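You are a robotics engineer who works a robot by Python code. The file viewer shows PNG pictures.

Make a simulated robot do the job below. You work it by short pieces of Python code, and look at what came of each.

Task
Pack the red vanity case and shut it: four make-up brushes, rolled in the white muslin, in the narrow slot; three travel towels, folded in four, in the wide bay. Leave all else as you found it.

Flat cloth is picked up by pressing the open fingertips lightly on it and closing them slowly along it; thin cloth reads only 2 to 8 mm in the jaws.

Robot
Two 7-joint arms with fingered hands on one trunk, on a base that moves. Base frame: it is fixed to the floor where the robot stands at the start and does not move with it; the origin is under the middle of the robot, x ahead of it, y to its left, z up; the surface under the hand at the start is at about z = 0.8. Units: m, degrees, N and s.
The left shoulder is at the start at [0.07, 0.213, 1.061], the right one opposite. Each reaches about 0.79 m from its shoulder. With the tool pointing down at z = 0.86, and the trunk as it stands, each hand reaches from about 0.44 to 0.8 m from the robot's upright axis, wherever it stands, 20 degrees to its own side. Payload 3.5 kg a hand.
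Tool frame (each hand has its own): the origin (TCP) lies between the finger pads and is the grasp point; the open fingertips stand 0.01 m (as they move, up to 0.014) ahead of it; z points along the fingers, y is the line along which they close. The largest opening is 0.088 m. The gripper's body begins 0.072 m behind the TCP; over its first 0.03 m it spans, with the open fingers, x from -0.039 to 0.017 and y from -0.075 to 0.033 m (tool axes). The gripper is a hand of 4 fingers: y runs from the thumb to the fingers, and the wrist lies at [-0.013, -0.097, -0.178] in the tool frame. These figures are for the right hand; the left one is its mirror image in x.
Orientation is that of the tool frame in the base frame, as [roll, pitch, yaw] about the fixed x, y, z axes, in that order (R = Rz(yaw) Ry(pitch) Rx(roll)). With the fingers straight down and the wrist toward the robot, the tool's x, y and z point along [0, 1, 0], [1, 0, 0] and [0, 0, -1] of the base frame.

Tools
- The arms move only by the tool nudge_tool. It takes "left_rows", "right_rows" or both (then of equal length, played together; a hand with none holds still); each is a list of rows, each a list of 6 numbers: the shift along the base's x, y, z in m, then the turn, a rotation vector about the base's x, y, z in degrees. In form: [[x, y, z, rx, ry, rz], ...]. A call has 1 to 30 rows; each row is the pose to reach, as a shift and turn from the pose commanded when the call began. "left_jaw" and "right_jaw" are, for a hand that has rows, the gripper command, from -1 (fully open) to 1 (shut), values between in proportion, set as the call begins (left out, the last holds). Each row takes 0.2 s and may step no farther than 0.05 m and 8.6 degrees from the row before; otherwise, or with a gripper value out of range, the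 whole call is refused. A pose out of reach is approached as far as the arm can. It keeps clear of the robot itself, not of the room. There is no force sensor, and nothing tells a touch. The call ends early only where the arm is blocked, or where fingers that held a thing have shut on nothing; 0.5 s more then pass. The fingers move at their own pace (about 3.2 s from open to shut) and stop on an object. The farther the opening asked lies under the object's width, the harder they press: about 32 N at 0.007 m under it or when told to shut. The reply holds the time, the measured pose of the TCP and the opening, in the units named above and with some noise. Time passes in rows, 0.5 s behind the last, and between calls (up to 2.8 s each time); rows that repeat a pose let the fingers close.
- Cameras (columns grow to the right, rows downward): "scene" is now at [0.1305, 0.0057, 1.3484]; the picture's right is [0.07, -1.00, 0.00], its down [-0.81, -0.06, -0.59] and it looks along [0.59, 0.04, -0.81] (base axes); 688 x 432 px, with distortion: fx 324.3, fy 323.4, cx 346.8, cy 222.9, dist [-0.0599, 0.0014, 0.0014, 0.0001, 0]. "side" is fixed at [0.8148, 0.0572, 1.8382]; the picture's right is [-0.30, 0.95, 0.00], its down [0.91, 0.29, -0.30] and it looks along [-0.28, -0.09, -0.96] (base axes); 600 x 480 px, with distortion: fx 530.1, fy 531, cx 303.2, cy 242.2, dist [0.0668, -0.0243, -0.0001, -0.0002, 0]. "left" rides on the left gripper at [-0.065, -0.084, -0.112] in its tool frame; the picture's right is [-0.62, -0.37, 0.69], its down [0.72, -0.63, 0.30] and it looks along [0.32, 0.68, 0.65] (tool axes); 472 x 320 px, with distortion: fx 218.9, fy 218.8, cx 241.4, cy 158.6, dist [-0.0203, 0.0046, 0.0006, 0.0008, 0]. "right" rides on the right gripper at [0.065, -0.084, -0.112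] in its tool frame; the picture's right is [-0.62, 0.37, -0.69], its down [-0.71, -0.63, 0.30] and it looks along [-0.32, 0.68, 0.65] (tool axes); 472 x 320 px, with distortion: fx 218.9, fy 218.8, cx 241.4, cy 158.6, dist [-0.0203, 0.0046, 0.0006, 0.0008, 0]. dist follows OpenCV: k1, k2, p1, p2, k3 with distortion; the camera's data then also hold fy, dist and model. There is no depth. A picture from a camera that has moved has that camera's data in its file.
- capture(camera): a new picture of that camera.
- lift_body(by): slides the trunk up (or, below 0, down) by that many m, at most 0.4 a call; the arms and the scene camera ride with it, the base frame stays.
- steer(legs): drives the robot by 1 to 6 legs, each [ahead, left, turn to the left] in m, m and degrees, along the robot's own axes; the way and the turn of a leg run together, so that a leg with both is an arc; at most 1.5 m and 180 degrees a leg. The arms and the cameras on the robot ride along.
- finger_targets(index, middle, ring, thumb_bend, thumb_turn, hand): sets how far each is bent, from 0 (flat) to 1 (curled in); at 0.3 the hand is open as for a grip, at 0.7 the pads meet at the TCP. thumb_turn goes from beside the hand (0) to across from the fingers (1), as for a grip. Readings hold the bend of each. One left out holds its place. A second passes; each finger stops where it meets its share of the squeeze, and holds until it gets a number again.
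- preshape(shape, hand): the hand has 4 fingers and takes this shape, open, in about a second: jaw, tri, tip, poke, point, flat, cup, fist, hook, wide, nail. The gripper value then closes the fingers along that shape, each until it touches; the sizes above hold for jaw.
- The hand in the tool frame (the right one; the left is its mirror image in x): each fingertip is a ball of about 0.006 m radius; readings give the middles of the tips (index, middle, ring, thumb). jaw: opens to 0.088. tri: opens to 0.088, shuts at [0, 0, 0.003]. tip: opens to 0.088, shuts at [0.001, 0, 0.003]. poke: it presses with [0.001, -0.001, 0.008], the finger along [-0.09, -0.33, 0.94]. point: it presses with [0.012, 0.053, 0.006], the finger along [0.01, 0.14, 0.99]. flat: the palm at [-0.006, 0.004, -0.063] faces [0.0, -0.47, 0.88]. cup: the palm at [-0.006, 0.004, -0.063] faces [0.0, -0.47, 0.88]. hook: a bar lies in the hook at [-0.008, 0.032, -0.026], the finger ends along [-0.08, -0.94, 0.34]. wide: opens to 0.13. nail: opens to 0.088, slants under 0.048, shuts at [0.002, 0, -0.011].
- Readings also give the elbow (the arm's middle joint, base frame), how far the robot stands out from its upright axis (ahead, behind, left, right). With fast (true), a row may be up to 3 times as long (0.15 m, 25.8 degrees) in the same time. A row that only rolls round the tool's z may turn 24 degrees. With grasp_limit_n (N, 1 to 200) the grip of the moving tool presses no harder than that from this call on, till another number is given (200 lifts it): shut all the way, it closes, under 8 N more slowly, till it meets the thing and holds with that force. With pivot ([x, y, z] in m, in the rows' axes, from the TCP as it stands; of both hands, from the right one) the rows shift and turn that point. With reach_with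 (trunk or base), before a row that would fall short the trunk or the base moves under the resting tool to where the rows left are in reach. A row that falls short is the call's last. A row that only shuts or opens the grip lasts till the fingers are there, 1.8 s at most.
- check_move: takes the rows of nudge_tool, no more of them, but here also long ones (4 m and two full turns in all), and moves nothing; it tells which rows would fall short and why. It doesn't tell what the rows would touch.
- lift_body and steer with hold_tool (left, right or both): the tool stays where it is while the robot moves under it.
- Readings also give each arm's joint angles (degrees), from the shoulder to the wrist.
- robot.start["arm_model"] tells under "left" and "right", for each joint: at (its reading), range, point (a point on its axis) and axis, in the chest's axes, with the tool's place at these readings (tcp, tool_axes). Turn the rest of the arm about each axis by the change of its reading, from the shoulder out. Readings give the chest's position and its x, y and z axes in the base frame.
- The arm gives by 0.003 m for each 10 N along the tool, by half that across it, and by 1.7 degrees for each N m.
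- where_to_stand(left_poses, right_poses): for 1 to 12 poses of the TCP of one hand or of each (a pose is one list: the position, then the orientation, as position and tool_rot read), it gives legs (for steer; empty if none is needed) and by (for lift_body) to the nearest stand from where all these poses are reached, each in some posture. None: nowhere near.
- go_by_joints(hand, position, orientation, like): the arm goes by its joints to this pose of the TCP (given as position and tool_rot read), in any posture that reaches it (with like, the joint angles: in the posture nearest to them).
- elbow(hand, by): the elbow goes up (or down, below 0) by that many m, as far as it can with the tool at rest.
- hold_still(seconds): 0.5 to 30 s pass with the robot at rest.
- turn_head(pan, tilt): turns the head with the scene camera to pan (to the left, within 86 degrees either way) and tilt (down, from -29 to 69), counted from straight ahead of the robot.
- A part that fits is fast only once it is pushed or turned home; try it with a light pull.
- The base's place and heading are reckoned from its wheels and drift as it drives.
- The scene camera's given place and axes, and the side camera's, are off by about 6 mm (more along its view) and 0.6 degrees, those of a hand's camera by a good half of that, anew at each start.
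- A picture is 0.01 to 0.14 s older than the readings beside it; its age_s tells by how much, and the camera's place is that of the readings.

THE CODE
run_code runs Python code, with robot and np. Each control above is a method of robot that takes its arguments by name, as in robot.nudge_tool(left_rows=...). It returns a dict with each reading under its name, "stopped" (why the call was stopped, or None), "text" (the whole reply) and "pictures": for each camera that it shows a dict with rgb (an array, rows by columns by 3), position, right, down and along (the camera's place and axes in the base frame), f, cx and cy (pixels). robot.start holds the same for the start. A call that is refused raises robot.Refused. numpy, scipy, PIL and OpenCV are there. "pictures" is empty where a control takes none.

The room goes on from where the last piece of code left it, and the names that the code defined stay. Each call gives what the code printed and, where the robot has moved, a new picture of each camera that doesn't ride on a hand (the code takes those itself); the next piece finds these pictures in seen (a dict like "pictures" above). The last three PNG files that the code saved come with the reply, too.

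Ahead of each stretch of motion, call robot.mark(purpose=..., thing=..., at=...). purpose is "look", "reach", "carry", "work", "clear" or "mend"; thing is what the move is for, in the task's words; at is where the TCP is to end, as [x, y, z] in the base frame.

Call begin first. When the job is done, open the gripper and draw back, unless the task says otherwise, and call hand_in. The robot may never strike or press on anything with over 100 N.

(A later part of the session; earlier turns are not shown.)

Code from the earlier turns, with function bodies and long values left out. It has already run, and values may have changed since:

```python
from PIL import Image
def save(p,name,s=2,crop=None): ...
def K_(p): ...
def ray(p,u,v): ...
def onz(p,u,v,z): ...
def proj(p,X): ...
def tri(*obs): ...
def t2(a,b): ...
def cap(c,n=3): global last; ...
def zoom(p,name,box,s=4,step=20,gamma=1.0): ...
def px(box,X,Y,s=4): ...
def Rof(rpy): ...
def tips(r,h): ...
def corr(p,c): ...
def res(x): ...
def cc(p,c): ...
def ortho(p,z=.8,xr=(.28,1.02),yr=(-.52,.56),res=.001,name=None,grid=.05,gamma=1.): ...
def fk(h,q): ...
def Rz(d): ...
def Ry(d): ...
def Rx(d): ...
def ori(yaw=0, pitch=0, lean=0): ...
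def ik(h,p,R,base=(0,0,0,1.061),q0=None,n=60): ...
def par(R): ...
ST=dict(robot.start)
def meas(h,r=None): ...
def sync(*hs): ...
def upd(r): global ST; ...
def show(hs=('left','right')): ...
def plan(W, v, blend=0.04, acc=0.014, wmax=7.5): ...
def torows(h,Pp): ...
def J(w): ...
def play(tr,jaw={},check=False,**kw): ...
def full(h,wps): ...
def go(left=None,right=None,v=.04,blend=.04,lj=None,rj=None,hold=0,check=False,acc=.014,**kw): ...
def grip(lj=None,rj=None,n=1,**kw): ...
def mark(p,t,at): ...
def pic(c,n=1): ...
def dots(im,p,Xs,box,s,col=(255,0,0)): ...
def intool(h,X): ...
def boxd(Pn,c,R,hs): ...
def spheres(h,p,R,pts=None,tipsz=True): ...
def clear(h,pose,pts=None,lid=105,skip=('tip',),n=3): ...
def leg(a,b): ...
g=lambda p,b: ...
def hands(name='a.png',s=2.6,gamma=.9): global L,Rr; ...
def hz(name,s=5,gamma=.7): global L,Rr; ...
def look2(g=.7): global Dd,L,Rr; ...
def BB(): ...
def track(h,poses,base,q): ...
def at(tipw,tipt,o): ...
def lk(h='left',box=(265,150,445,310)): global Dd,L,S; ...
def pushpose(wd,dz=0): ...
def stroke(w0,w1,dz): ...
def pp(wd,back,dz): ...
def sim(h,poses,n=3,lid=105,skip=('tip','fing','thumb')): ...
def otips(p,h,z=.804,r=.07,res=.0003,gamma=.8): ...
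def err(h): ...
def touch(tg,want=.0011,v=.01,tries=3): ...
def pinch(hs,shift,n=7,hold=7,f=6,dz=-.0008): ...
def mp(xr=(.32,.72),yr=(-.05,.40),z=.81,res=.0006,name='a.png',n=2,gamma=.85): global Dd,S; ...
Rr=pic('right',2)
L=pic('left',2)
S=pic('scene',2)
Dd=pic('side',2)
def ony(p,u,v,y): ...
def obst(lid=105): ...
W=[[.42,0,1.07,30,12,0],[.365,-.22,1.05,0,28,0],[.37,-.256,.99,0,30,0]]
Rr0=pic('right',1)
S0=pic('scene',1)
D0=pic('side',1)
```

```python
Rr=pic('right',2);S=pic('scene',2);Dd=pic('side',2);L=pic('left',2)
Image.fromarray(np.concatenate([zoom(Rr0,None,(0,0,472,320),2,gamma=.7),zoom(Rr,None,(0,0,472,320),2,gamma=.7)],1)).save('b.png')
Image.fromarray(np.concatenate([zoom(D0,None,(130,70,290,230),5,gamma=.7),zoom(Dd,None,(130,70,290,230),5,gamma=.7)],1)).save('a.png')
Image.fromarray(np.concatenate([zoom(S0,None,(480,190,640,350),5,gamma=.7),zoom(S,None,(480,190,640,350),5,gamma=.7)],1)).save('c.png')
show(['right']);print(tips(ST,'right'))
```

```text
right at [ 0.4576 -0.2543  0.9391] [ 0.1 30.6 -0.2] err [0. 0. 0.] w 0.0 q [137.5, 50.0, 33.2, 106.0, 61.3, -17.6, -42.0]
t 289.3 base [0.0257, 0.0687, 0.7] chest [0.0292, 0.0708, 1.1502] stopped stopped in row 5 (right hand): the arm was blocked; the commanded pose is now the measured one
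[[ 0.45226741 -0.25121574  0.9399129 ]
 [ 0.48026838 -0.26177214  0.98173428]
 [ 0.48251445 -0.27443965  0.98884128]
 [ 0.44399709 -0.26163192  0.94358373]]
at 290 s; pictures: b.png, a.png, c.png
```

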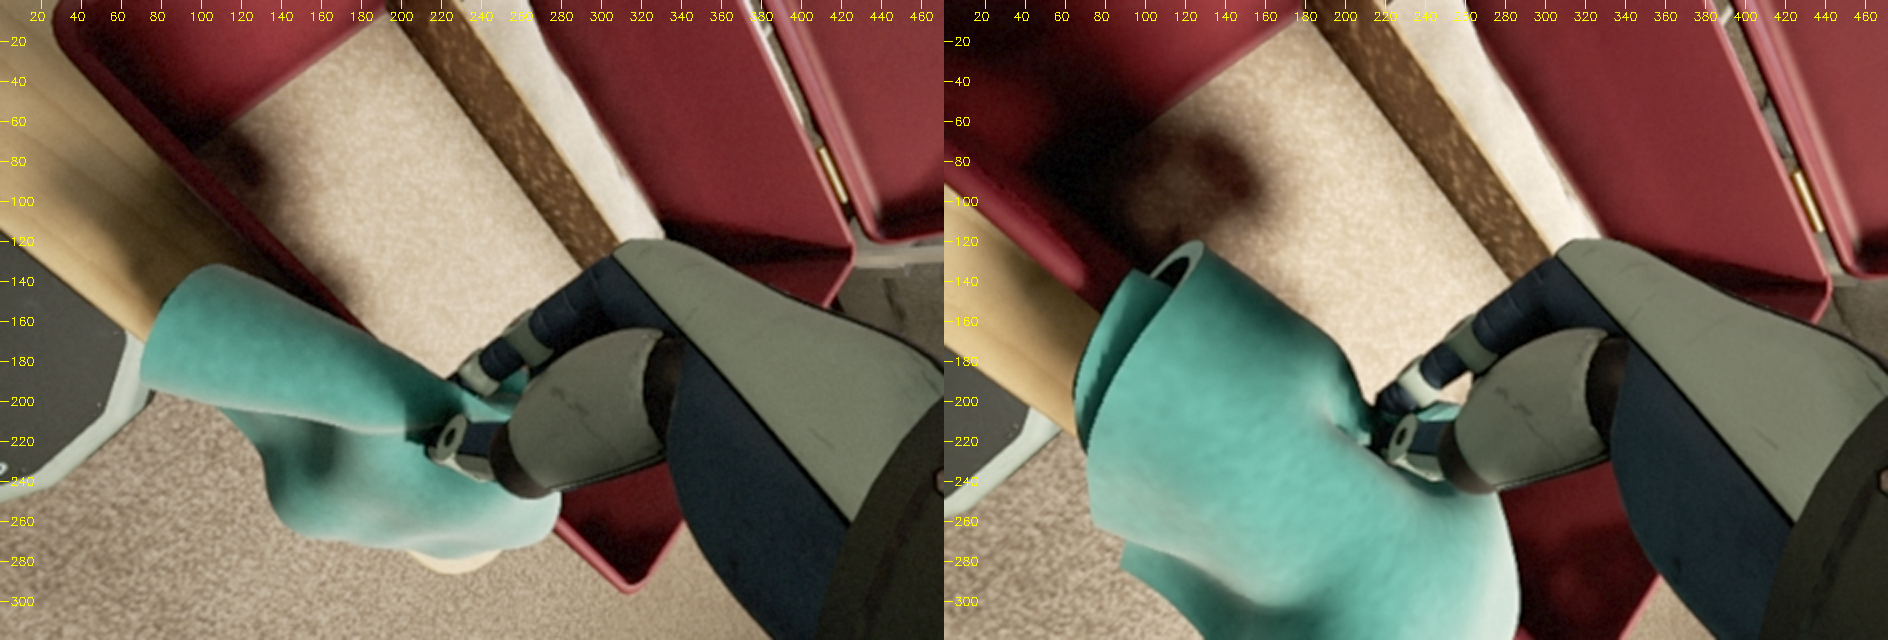

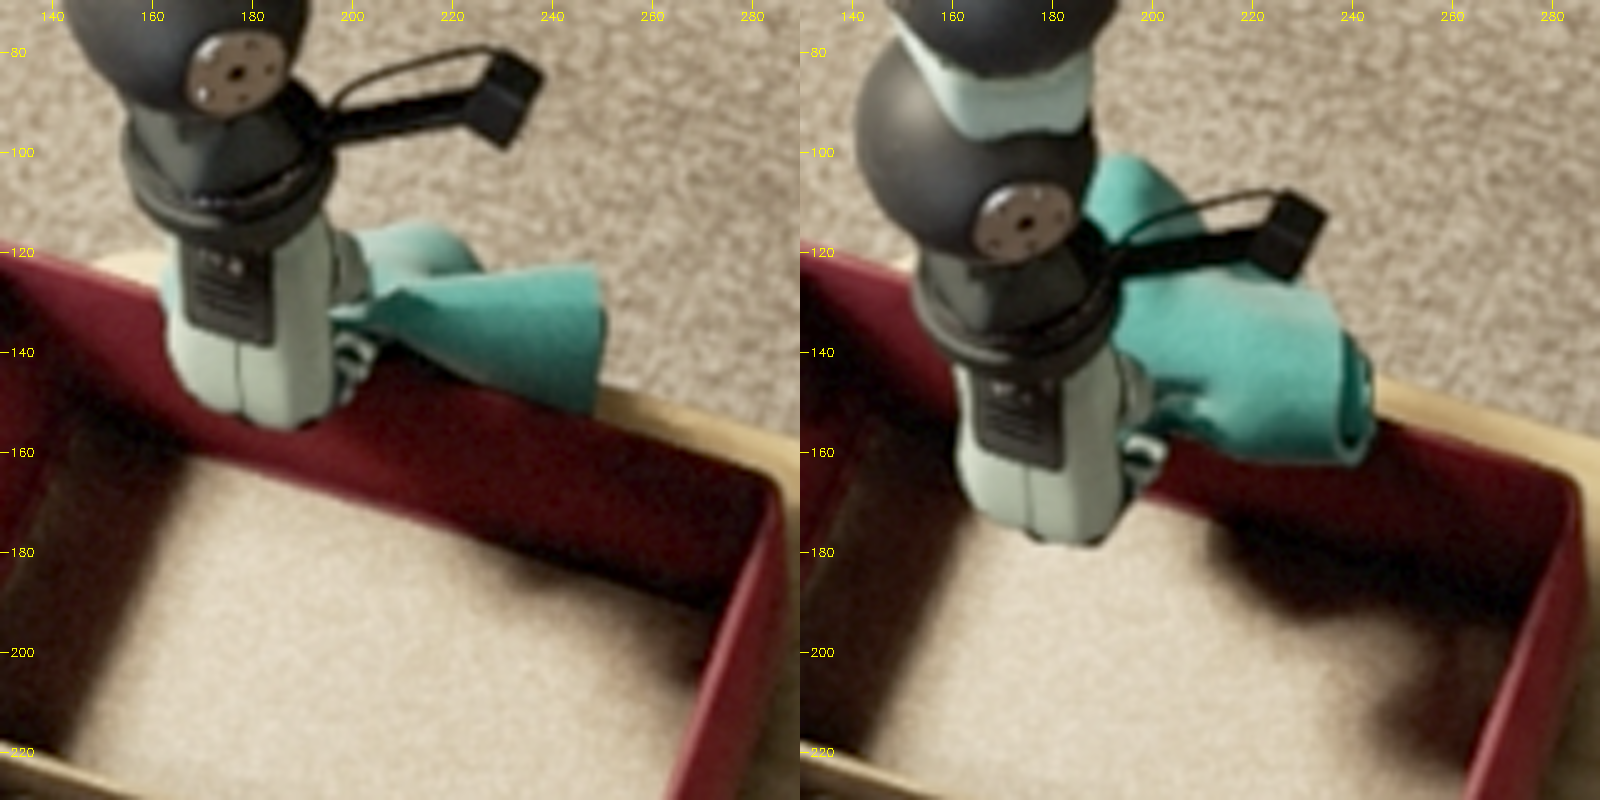

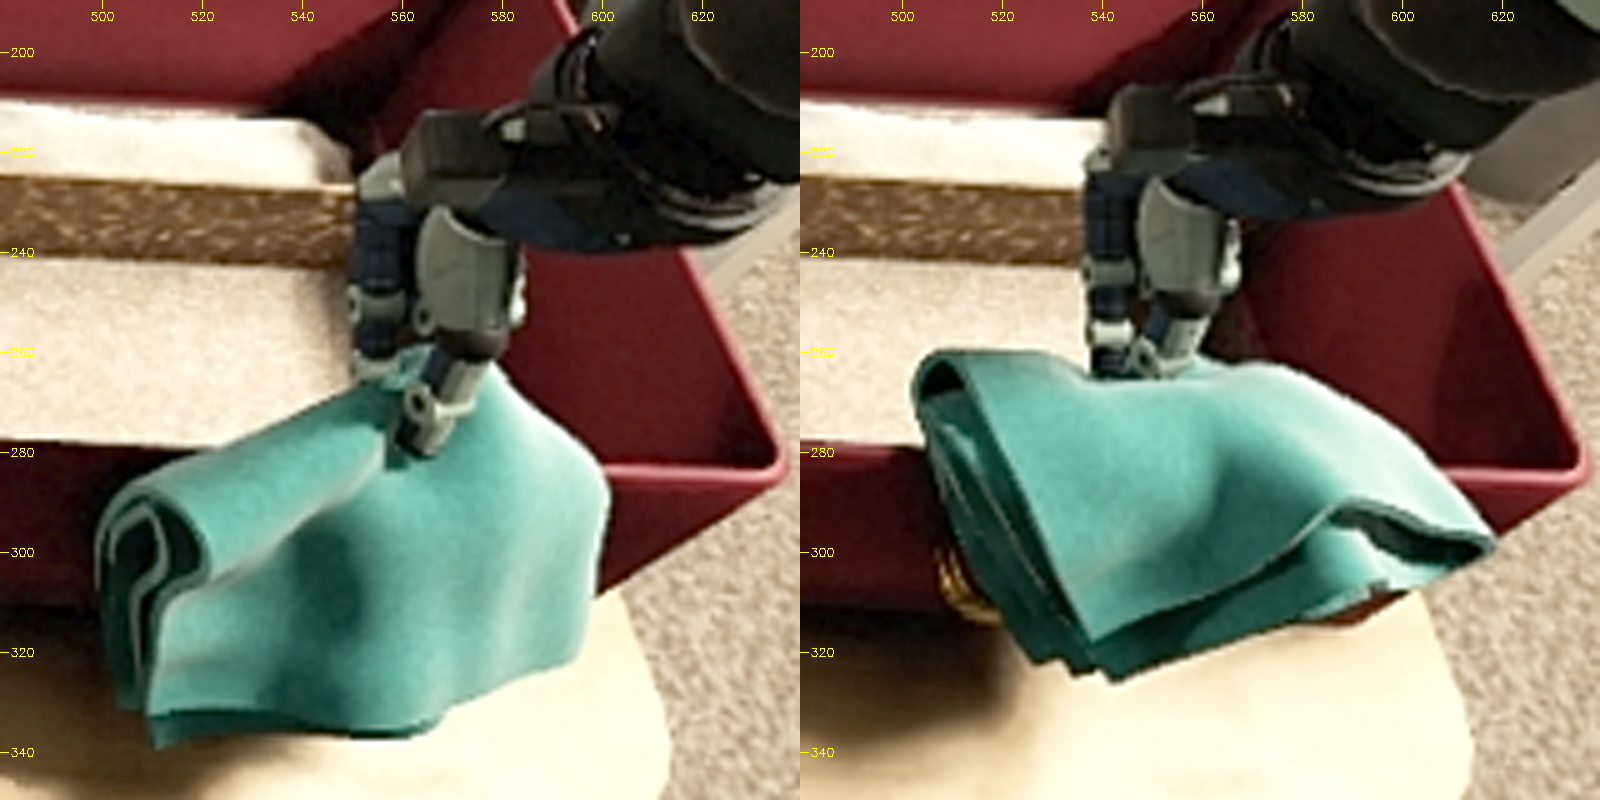

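```python
mark('mend','teal travel towel',[.527,-.256,.83])
go(right=[[.49,-.256,.932,0,28,0]],v=.012)
show(['right']);print(ST['right_fingertips'])
Rr=pic('right',2);S=pic('scene',2);Dd=pic('side',2)
Image.fromarray(np.concatenate([zoom(Rr,None,(40,80,340,320),3.34,gamma=.7)[:800],zoom(S,None,(480,190,640,350),5,gamma=.7)],1)).save('a.png')
```

```text
right at [ 0.4857 -0.2557  0.9322] [ 0.3 27.8  0.2] err [-4.3  0.3  0.2] w 0.0 q [133.8, 48.0, 33.5, 100.5, 57.2, -16.9, -43.5]
t 291.6 base [0.0255, 0.0687, 0.7] chest [0.0271, 0.0721, 1.1508] stopped None
[[0.003, -0.0025, 0.0008], [-0.0077, -0.0022, -0.0482], [-0.0204, -0.0039, -0.0554], [-0.0079, -0.0119, 0.0031]]
at 292 s; pictures: scene, side, a.png
```

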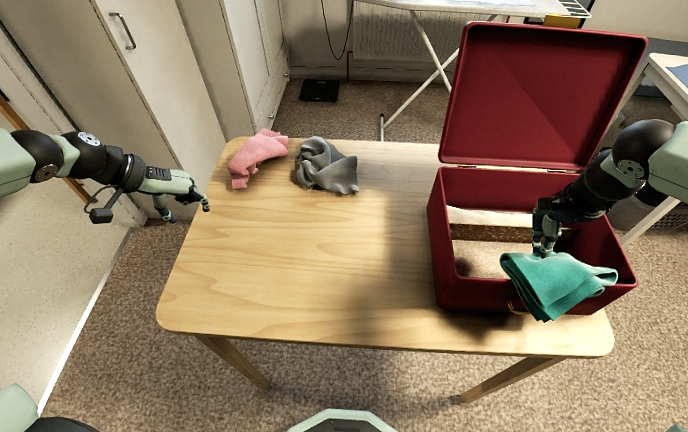

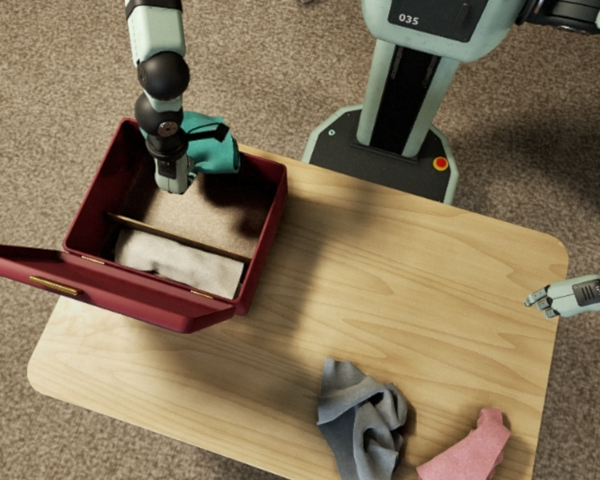

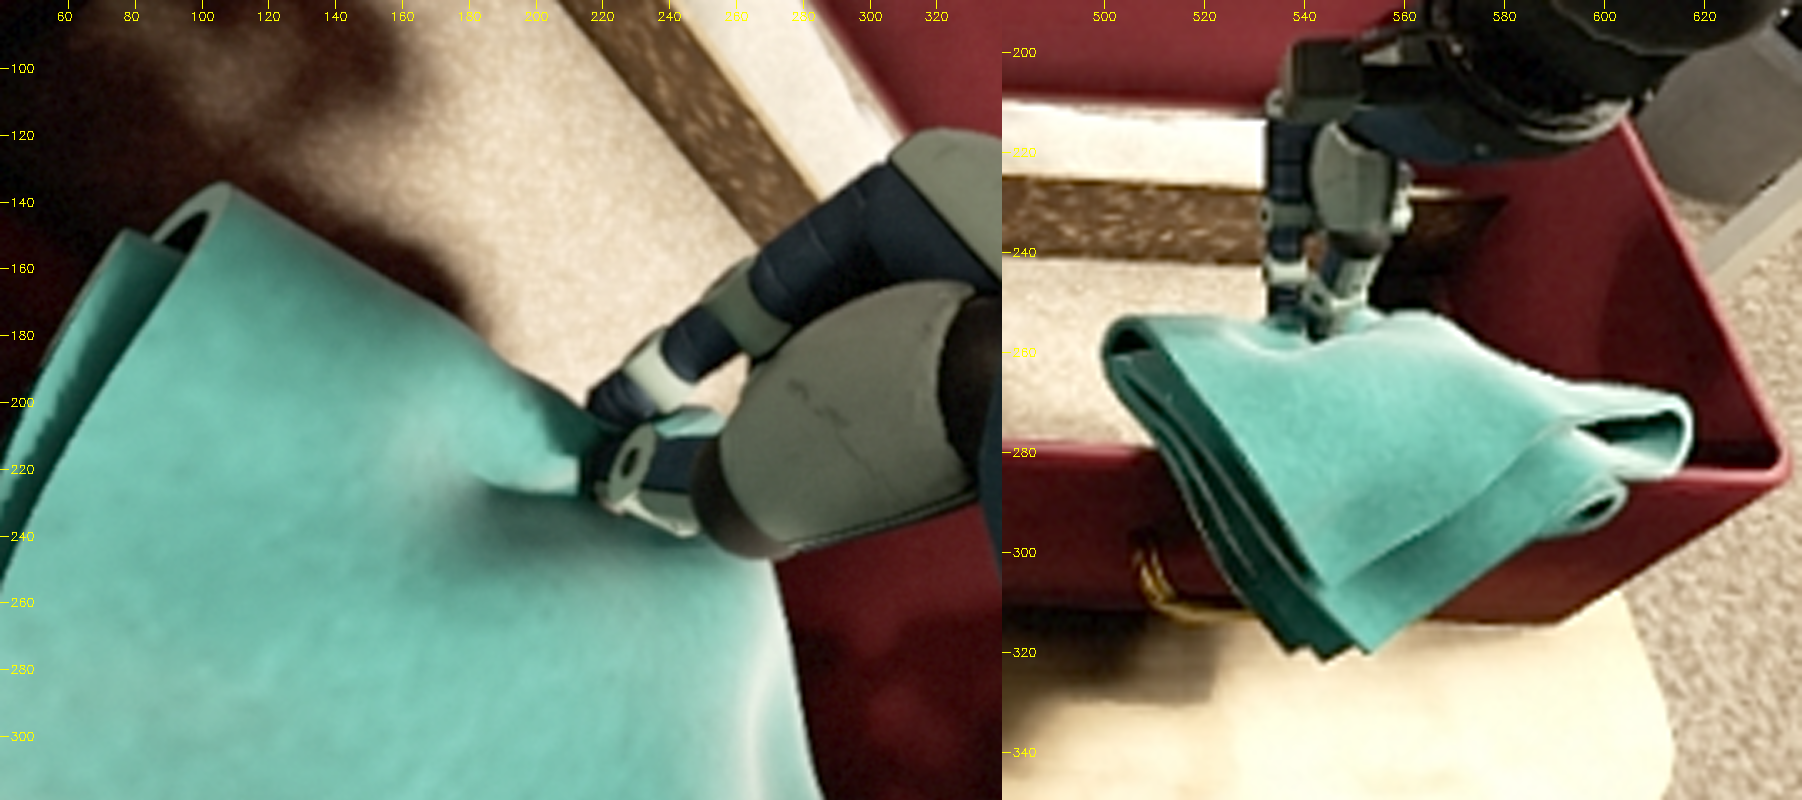

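```python
sync('right')
go(right=[[.515,-.256,.895,0,20,0],[.527,-.256,.832,0,6,0]],v=.018,blend=.025,acc=.008)
show(['right']);print(ST['right_fingertips'])
Rr=pic('right',2);S=pic('scene',2);Dd=pic('side',2)
Image.fromarray(np.concatenate([zoom(Rr,None,(0,0,472,320),2.5,gamma=.6)[:800],zoom(S,None,(460,170,620,330),5,gamma=.6)],1)).save('a.png')
zoom(Dd,'b.png',(100,100,300,280),5,gamma=.6);
```

```text
right at [ 0.5263 -0.2557  0.8354] [-0.2  5.8  0.2] err [-0.7  0.3  3.4] w 0.0 q [118.6, 56.9, 32.5, 106.2, 31.6, 15.5, -47.9]
t 294.6 base [0.0255, 0.0687, 0.6] chest [0.0258, 0.0723, 1.1515] stopped None
[[0.0023, -0.0026, 0.0006], [-0.0077, -0.0022, -0.0482], [-0.0204, -0.0039, -0.0554], [-0.0083, -0.0108, 0.0025]]
at 295 s; pictures: scene, side, a.png, b.png
```

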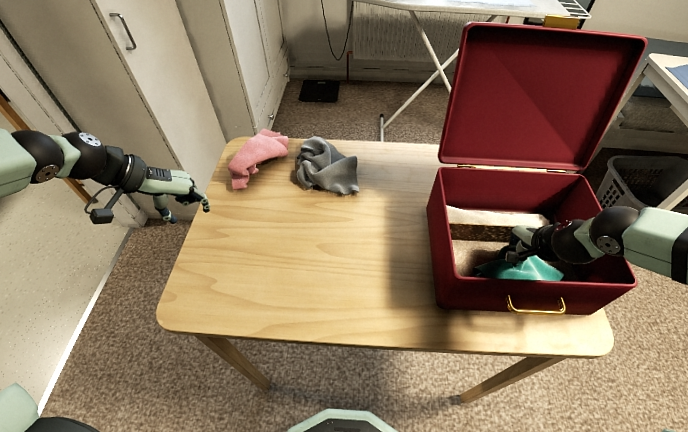

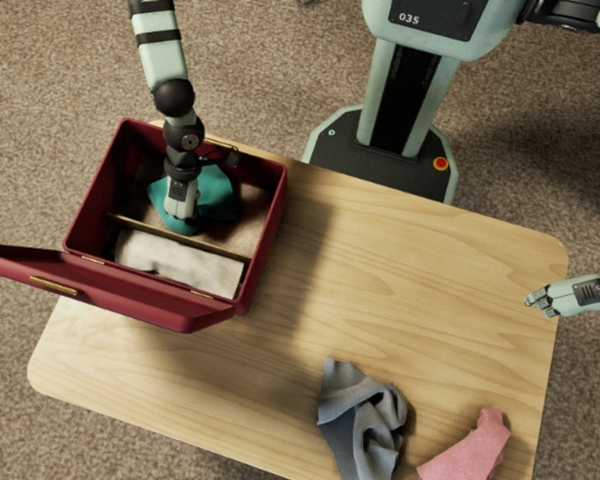

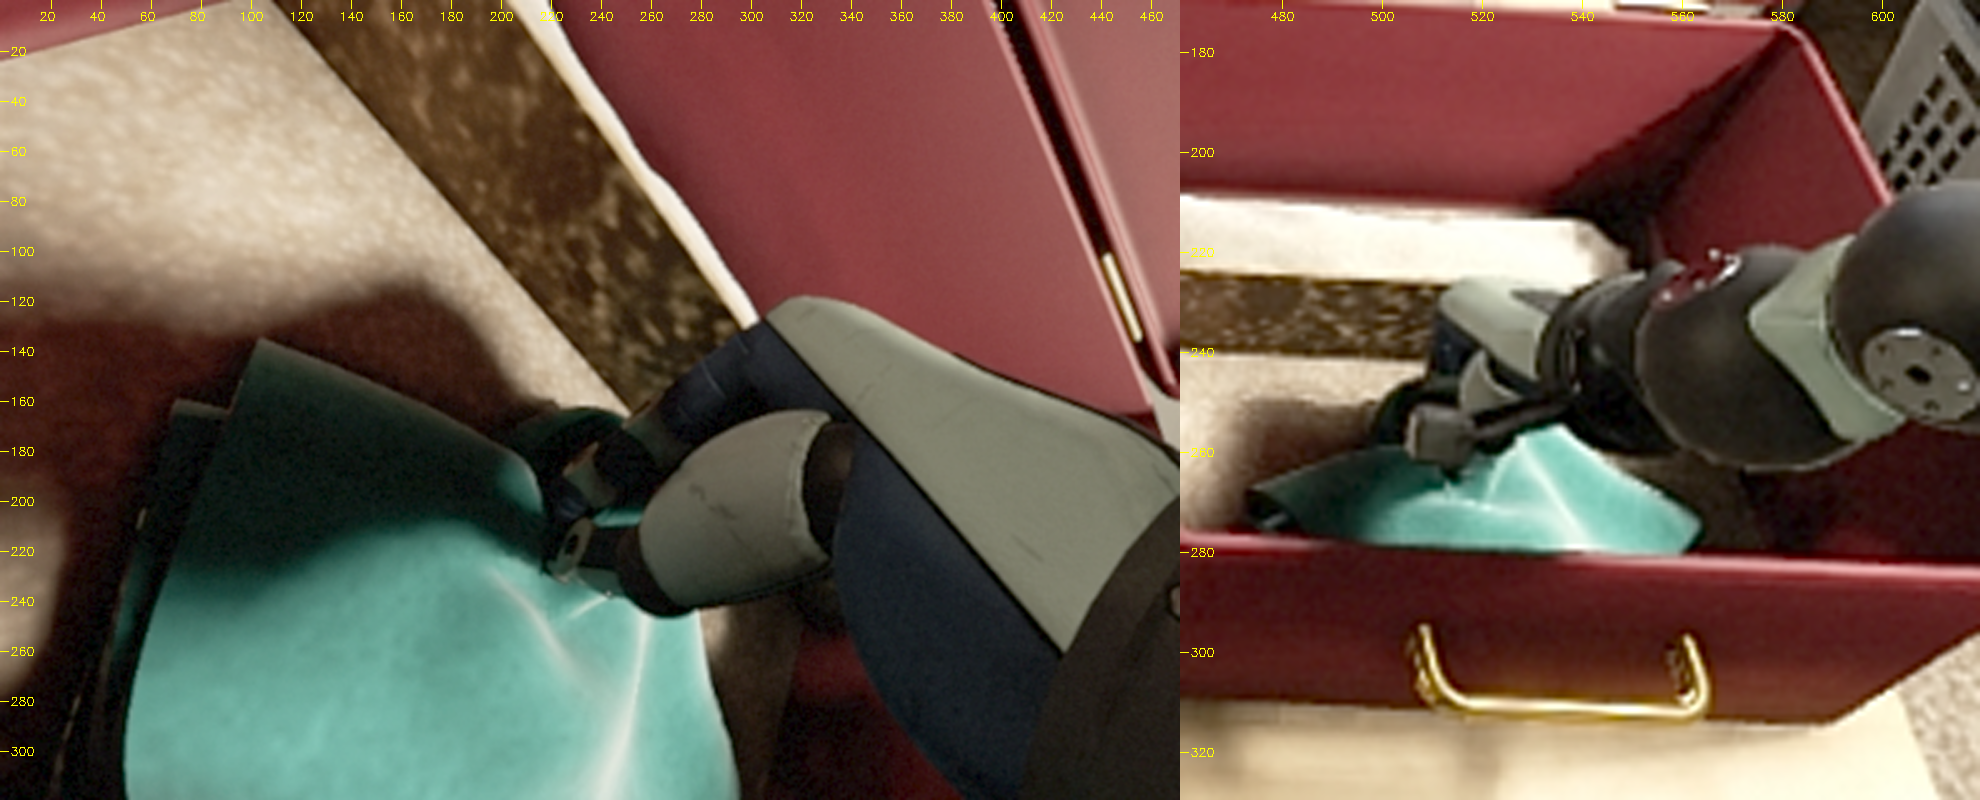

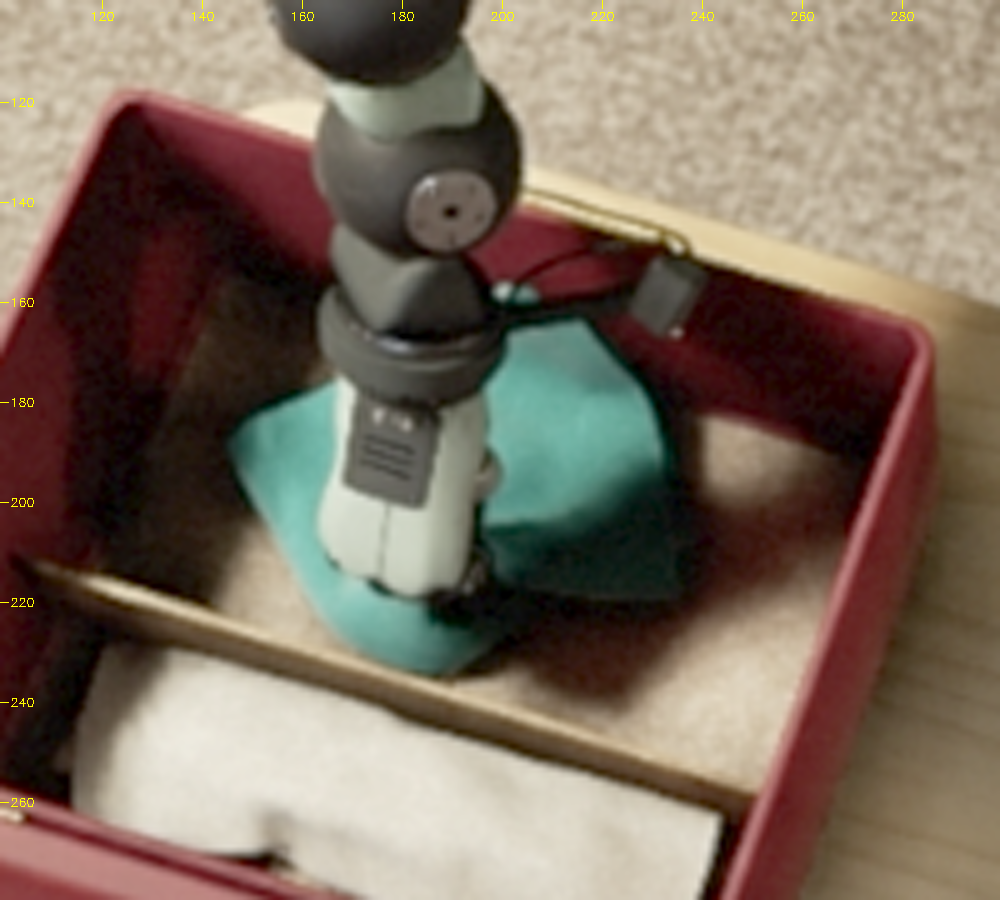

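```python
mark('clear','teal travel towel',[.52,-.24,.99])
go(right=[[.522,-.256,.84,0,6,0]],v=.004,rj=J(.035))
go(right=[[.527,-.256,.90,0,10,0],[.53,-.20,1.0,0,10,0]],v=.03,blend=.03)
show(['right']);print(ST['right_fingertips'])
Rr=pic('right',3);S=pic('scene',3);Dd=pic('side',3)
Image.fromarray(np.concatenate([zoom(Rr,None,(0,0,472,320),2.5,gamma=.6)[:800],zoom(S,None,(460,170,620,330),5,gamma=.6)],1)).save('a.png')
zoom(Dd,'b.png',(100,100,300,280),5,gamma=.6);
```

```text
!! time_s: 297.1
left_position: [0.5193, 0.3995, 0.95]
left_tool_rot: [-179.9, 0.2, 29.8]
left_gripper_width: 0.0489
left_shape: tip
left_bend: [0.47, 0.93, 0.95, 0.48, 1.0]
left_fingertips: [[0.0, 0.0315, 0.003], [0.0073, -0.0018, -0.0398], [0.02, -0.0059, -0.0475], [-0.0004, -0.0322, 0.0022]]
left_joint angles: [142.3, 49.6, 8.6, 95.4, 8.2, -38.5, -94.2]
left_elbow: [0.232, 0.5082, 1.2879]
right_position: [0.5283, -0.237, 0.9333]
right_tool_rot: [-170.1, 0.2, 89.9]
right_gripper_width: 0.0309
right_shape: tip
right_bend: [0.54, 0.93, 0.95, 0.56, 1.0]
right_fingertips: [[-0.0003, 0.0225, 0.0039], [-0.0066, -0.0034, -0.0395], [-0.021, -0.0061, -0.0461], [0.0007, -0.024, 0.0031]]
right_joint angles: [134.1, 52.5, 35.1, 108.4, 47.9, 2.4, -39.5]
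right_elbow: [0.2521, -0.363, 1.2689]
right joints allow a turn about the tool's z of: [120.0, -230.0]
trunk travel left (down, up): [-0.715, 0.125]
robot x, y, heading: [0.0255, 0.0687, 0.7]
stands out: [0.55, 0.26, 0.51, 0.52]
chest position: [0.0268, 0.0725, 1.1514]
chest axes: [[1.0, 0.0079, -0.0028], [-0.0079, 1.0, -0.0006], [0.0028, 0.0007, 1.0]]
head pan, tilt: [3.9, 53.8]
stopped in row 5 (right hand): the held thing left the tool; the commanded pose is now the measured one
Traceback (most recent call last):
  File "code101", line 3, in <module>
    go(right=[[.527,-.256,.90,0,10,0],[.53,-.20,1.0,0,10,0]],v=.03,blend=.03)
    ~~^^^^^^^^^^^^^^^^^^^^^^^^^^^^^^^^^^^^^^^^^^^^^^^^^^^^^^^^^^^^^^^^^^^^^^^
  File "code7", line 68, in go
    return play({h:T[:,6*i:6*i+6] for i,h in enumerate(d)},{'left':lj,'right':rj},check,**kw)
  File "code7", line 57, in play
    print('!!',r['text']);sync(*tr);raise RuntimeError('stopped')
                                    ^^^^^^^^^^^^^^^^^^^^^^^^^^^^^
RuntimeError: stopped
at 297 s; pictures: scene, side
```

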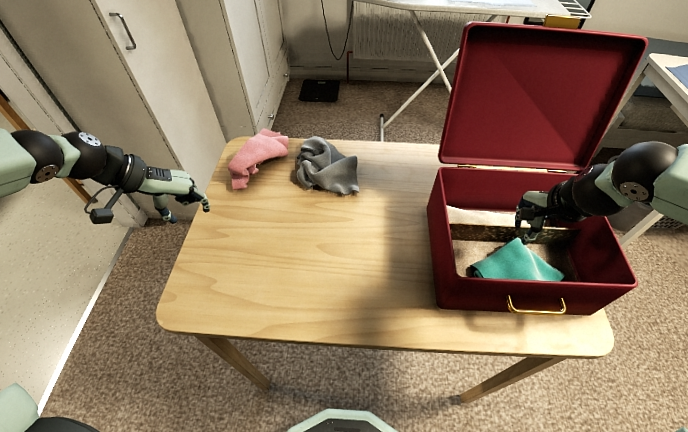

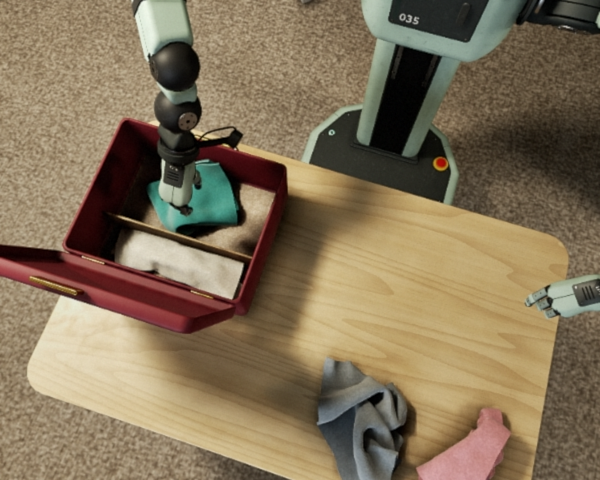

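```python
Rr=pic('right',3);S=pic('scene',3);Dd=pic('side',3)
Image.fromarray(np.concatenate([zoom(Rr,None,(0,0,472,320),2.5,gamma=.6)[:800],zoom(S,None,(460,170,620,330),5,gamma=.6)],1)).save('a.png')
Image.fromarray(np.concatenate([ortho(Dd,.825,(.38,.62),(-.42,-.09),.0004,gamma=.6),ortho(Rr,.825,(.38,.62),(-.42,-.09),.0004,gamma=.6)],1)).save('b.png')
```

```text
at 297 s; pictures: a.png, b.png
```

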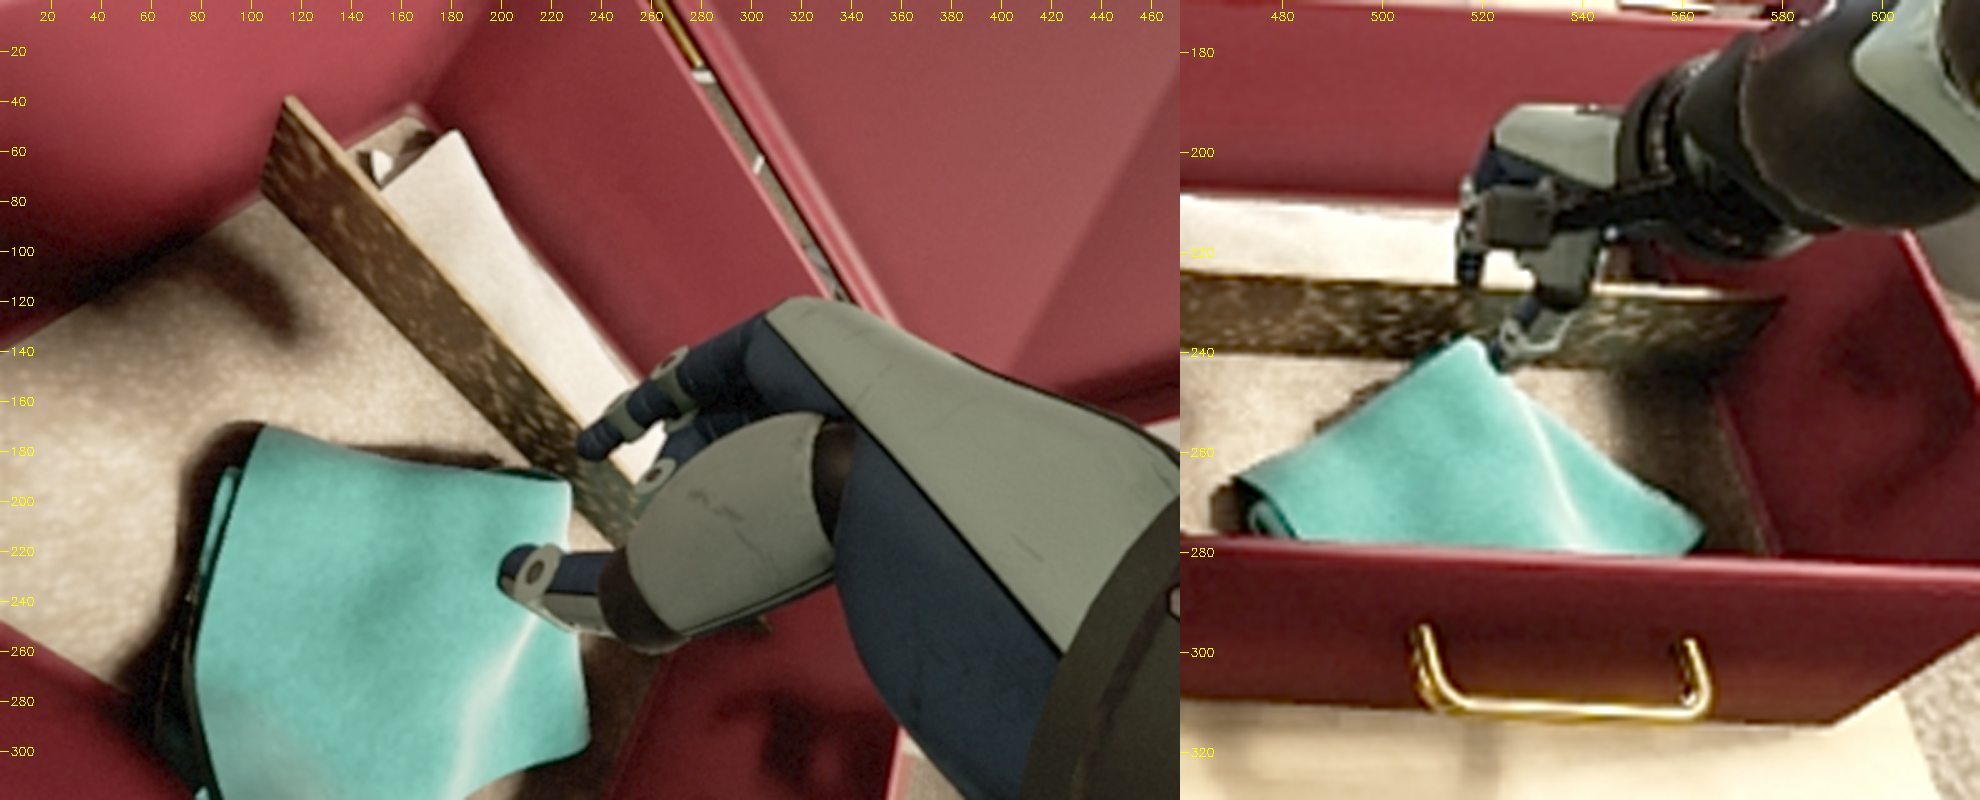

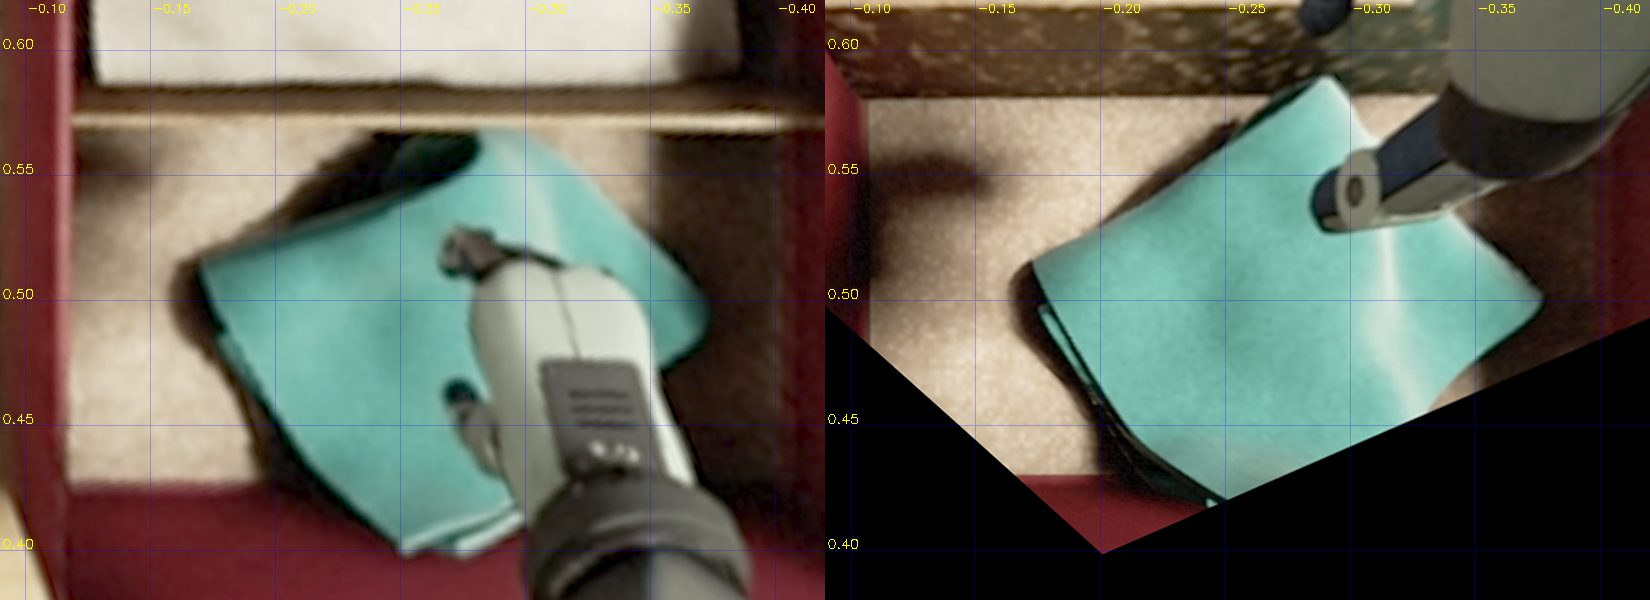

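```python
Dd=pic('side',8)
zoom(Dd,'a.png',(135,145,255,245),9,step=10,gamma=.42)
print(tri((Rr,105,170),(S,470,265)),tri((Rr,227,193),(S,518,237)),tri((Rr,235,297),(S,564,275)))
zoom(pic('right',6),'b.png',(40,150,260,320),5,gamma=.45);
```

```text
(array([ 0.5159, -0.1733,  0.8142]), [0.0014, 0.0014]) (array([ 0.5859, -0.2892,  0.8301]), [0.0015, 0.0015]) (array([ 0.5   , -0.3784,  0.8198]), [0.0023, 0.0023])
at 297 s; pictures: a.png, b.png
```

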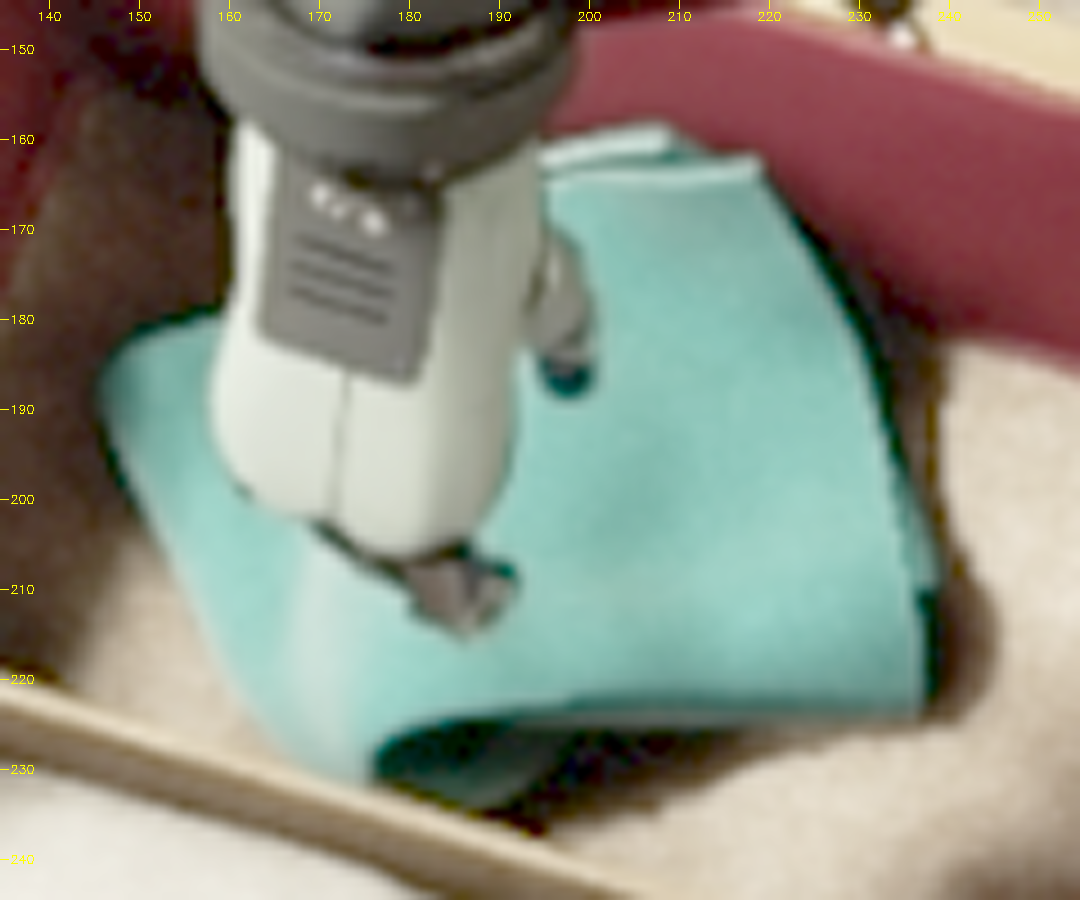

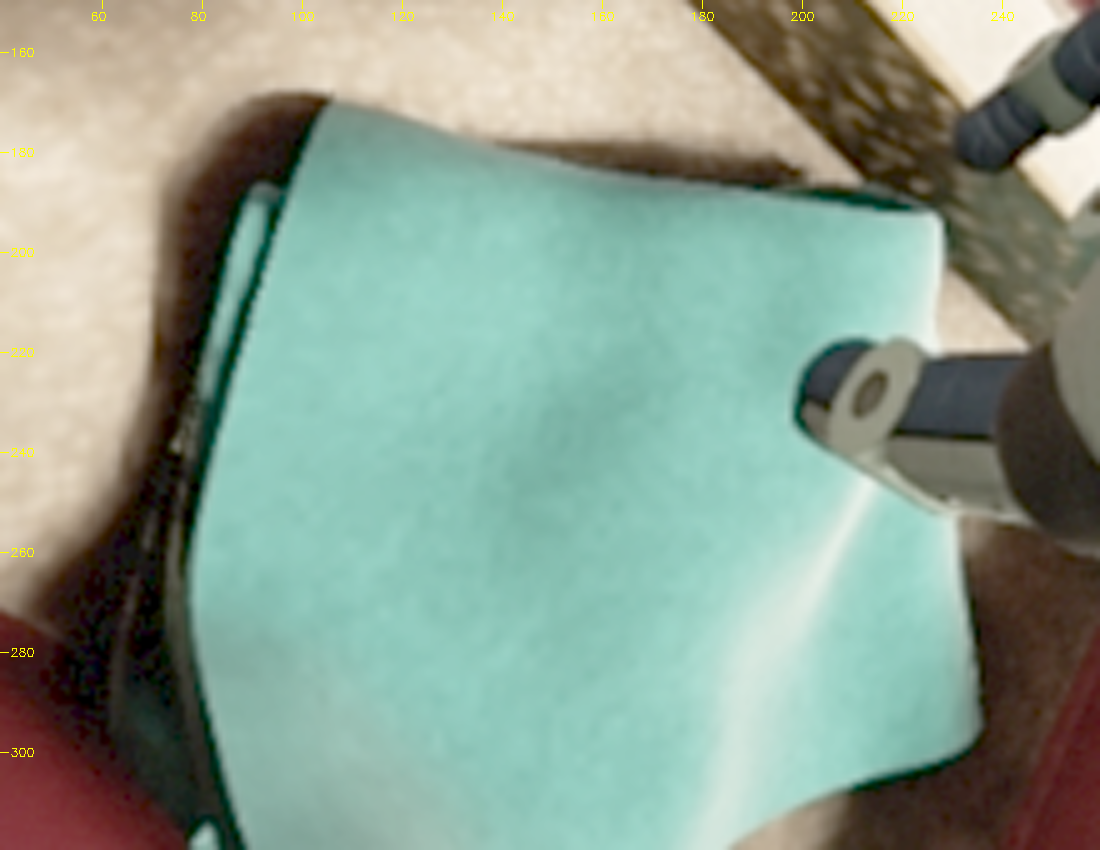

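```python
sync('right')
W=[[.505,-.31,.92,-35,3,-12],[.4895,-.34,.86,-50,0,-20],[.4895,-.34,.82,-50,0,-20],[.4895,-.33,.95,-50,0,-15],[.50,-.25,1.17,-30,0,0],[.55,.10,1.17,-20,0,0]]
sim('right',W,skip=('tip',))
go(right=W,check=True);
Image.fromarray(np.concatenate([ortho(Dd,.818,(.42,.60),(-.42,-.25),.0002,gamma=.5,grid=.02),ortho(Rr,.818,(.42,.60),(-.42,-.25),.0002,gamma=.5,grid=.02)],1)).save('b.png')
def pair(c,phi,d):
    u=np.array([-np.sin(np.radians(phi)),np.cos(np.radians(phi))]);c=np.array(c)
    return list(c+u*d/2),list(c-u*d/2)
def reach(h,p,q=None):
    q=ST[h+'_joint angles'] if q is None else q
    q,e,pts=ik(h,p[:3],ori(*p[3:]),BB(),q,n=120);print(h,np.round(p,3).tolist(),'e',round(e,4),q.round().astype(int).tolist(),clear(h,np.array(p),pts,105,('tip',),2));return q
print('second-fold pinch');l,r=pair((.52,.2),45,.15);reach('left',l+[.815,45,0,-13]);reach('right',r+[.815,45,0,13])
print('bay')
for p in ([.38,.99,30],[.455,.975,30],[.475,.90,28],[.53,.835,5]):
    reach('left',[p[0],-.181,p[1],-5,p[2],-10]);reach('right',[p[0],-.331,p[1],5,p[2],10])
```

```text
right [0.505, -0.31, 0.92, -35.0, 3.0, -12.0] e 0.0 [131, 44, 32, 111, 67, 16, -2] elb [ 0.28 -0.34  1.28] (0.057, 'front', 'thumb')
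right [0.49, -0.34, 0.86, -50.0, 0.0, -20.0] e 0.0 [116, 35, 30, 101, 73, 16, 15] elb [ 0.34 -0.3   1.24] (0.027, 'front', 'flange')
right [0.49, -0.34, 0.82, -50.0, 0.0, -20.0] e 0.0001 [110, 33, 29, 97, 69, 18, 16] elb [ 0.35 -0.29  1.21] (0.014, 'front', 'flange')
right [0.49, -0.33, 0.95, -50.0, 0.0, -15.0] e 0.0 [132, 39, 32, 108, 79, 10, 13] elb [ 0.29 -0.32  1.29] (0.019, 'front', 'flange')
right [0.5, -0.25, 1.17, -30.0, 0.0, 0.0] e 0.0001 [162, 42, 45, 106, 82, -12, -12] elb [ 0.19 -0.32  1.37] (0.089, 'front', 'thumb')
right [0.55, 0.1, 1.17, -20.0, 0.0, 0.0] e 0.0002 [145, -15, 58, 65, 77, -30, 2] elb [ 0.27 -0.04  1.37] (0.18, 'lid', 'fing')
29 rows; every row is in reach
right fingertips at the last pose, as now bent (base frame): [[0.572, 0.092, 1.166], [0.545, 0.094, 1.21], [0.537, 0.082, 1.216], [0.527, 0.108, 1.167]]
second-fold pinch
left [0.467, 0.253, 0.815, 45.0, 0.0, -13.0] e 0.0 [107, 13, 39, 122, 69, 37, 68] [(0.019, 'table', 'fing'), (0.234, 'lwall', 'cam')]
right [0.573, 0.147, 0.815, 45.0, 0.0, 13.0] e 0.0 [95, 5, 51, 72, 15, -6, -52] [(0.019, 'table', 'fing'), (0.086, 'lwall', 'fore')]
bay
left [0.38, -0.181, 0.99, -5.0, 30.0, -10.0] e 0.0468 [122, -21, 75, 78, 57, -28, 17] [(0.042, 'front', 'fing'), (0.072, 'lwall', 'fing')]
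right [0.38, -0.331, 0.99, 5.0, 30.0, 10.0] e 0.0 [165, 73, 22, 107, 82, -23, -63] [(0.042, 'front', 'fing'), (0.073, 'rwall', 'fing')]
left [0.455, -0.181, 0.975, -5.0, 30.0, -10.0] e 0.0576 [106, -21, 85, 57, 76, -16, -7] [(0.062, 'front', 'fing'), (0.063, 'lwall', 'fing')]
right [0.455, -0.331, 0.975, 5.0, 30.0, 10.0] e 0.0 [145, 58, 26, 91, 65, -31, -62] [(0.062, 'front', 'fing'), (0.063, 'rwall', 'fing')]
left [0.475, -0.181, 0.9, -5.0, 28.0, -10.0] e 0.0645 [88, -21, 93, 50, 79, 5, -20] [(0.034, 'front', 'thumb'), (0.036, 'lwall', 'palm')]
right [0.475, -0.331, 0.9, 5.0, 28.0, 10.0] e 0.0001 [132, 58, 27, 89, 52, -25, -60] [(0.034, 'front', 'thumb'), (0.037, 'rwall', 'palm')]
left [0.53, -0.181, 0.835, -5.0, 5.0, -10.0] e 0.023 [56, -21, 118, 55, 37, 64, -76] [(-0.003, 'div', 'fing'), (0.006, 'lwall', 'flange')]
right [0.53, -0.331, 0.835, 5.0, 5.0, 10.0] e 0.0 [120, 68, 29, 92, 23, -7, -64] [(-0.003, 'div', 'fing'), (0.007, 'rwall', 'flange')]
at 297 s; pictures: scene, side, b.png
```

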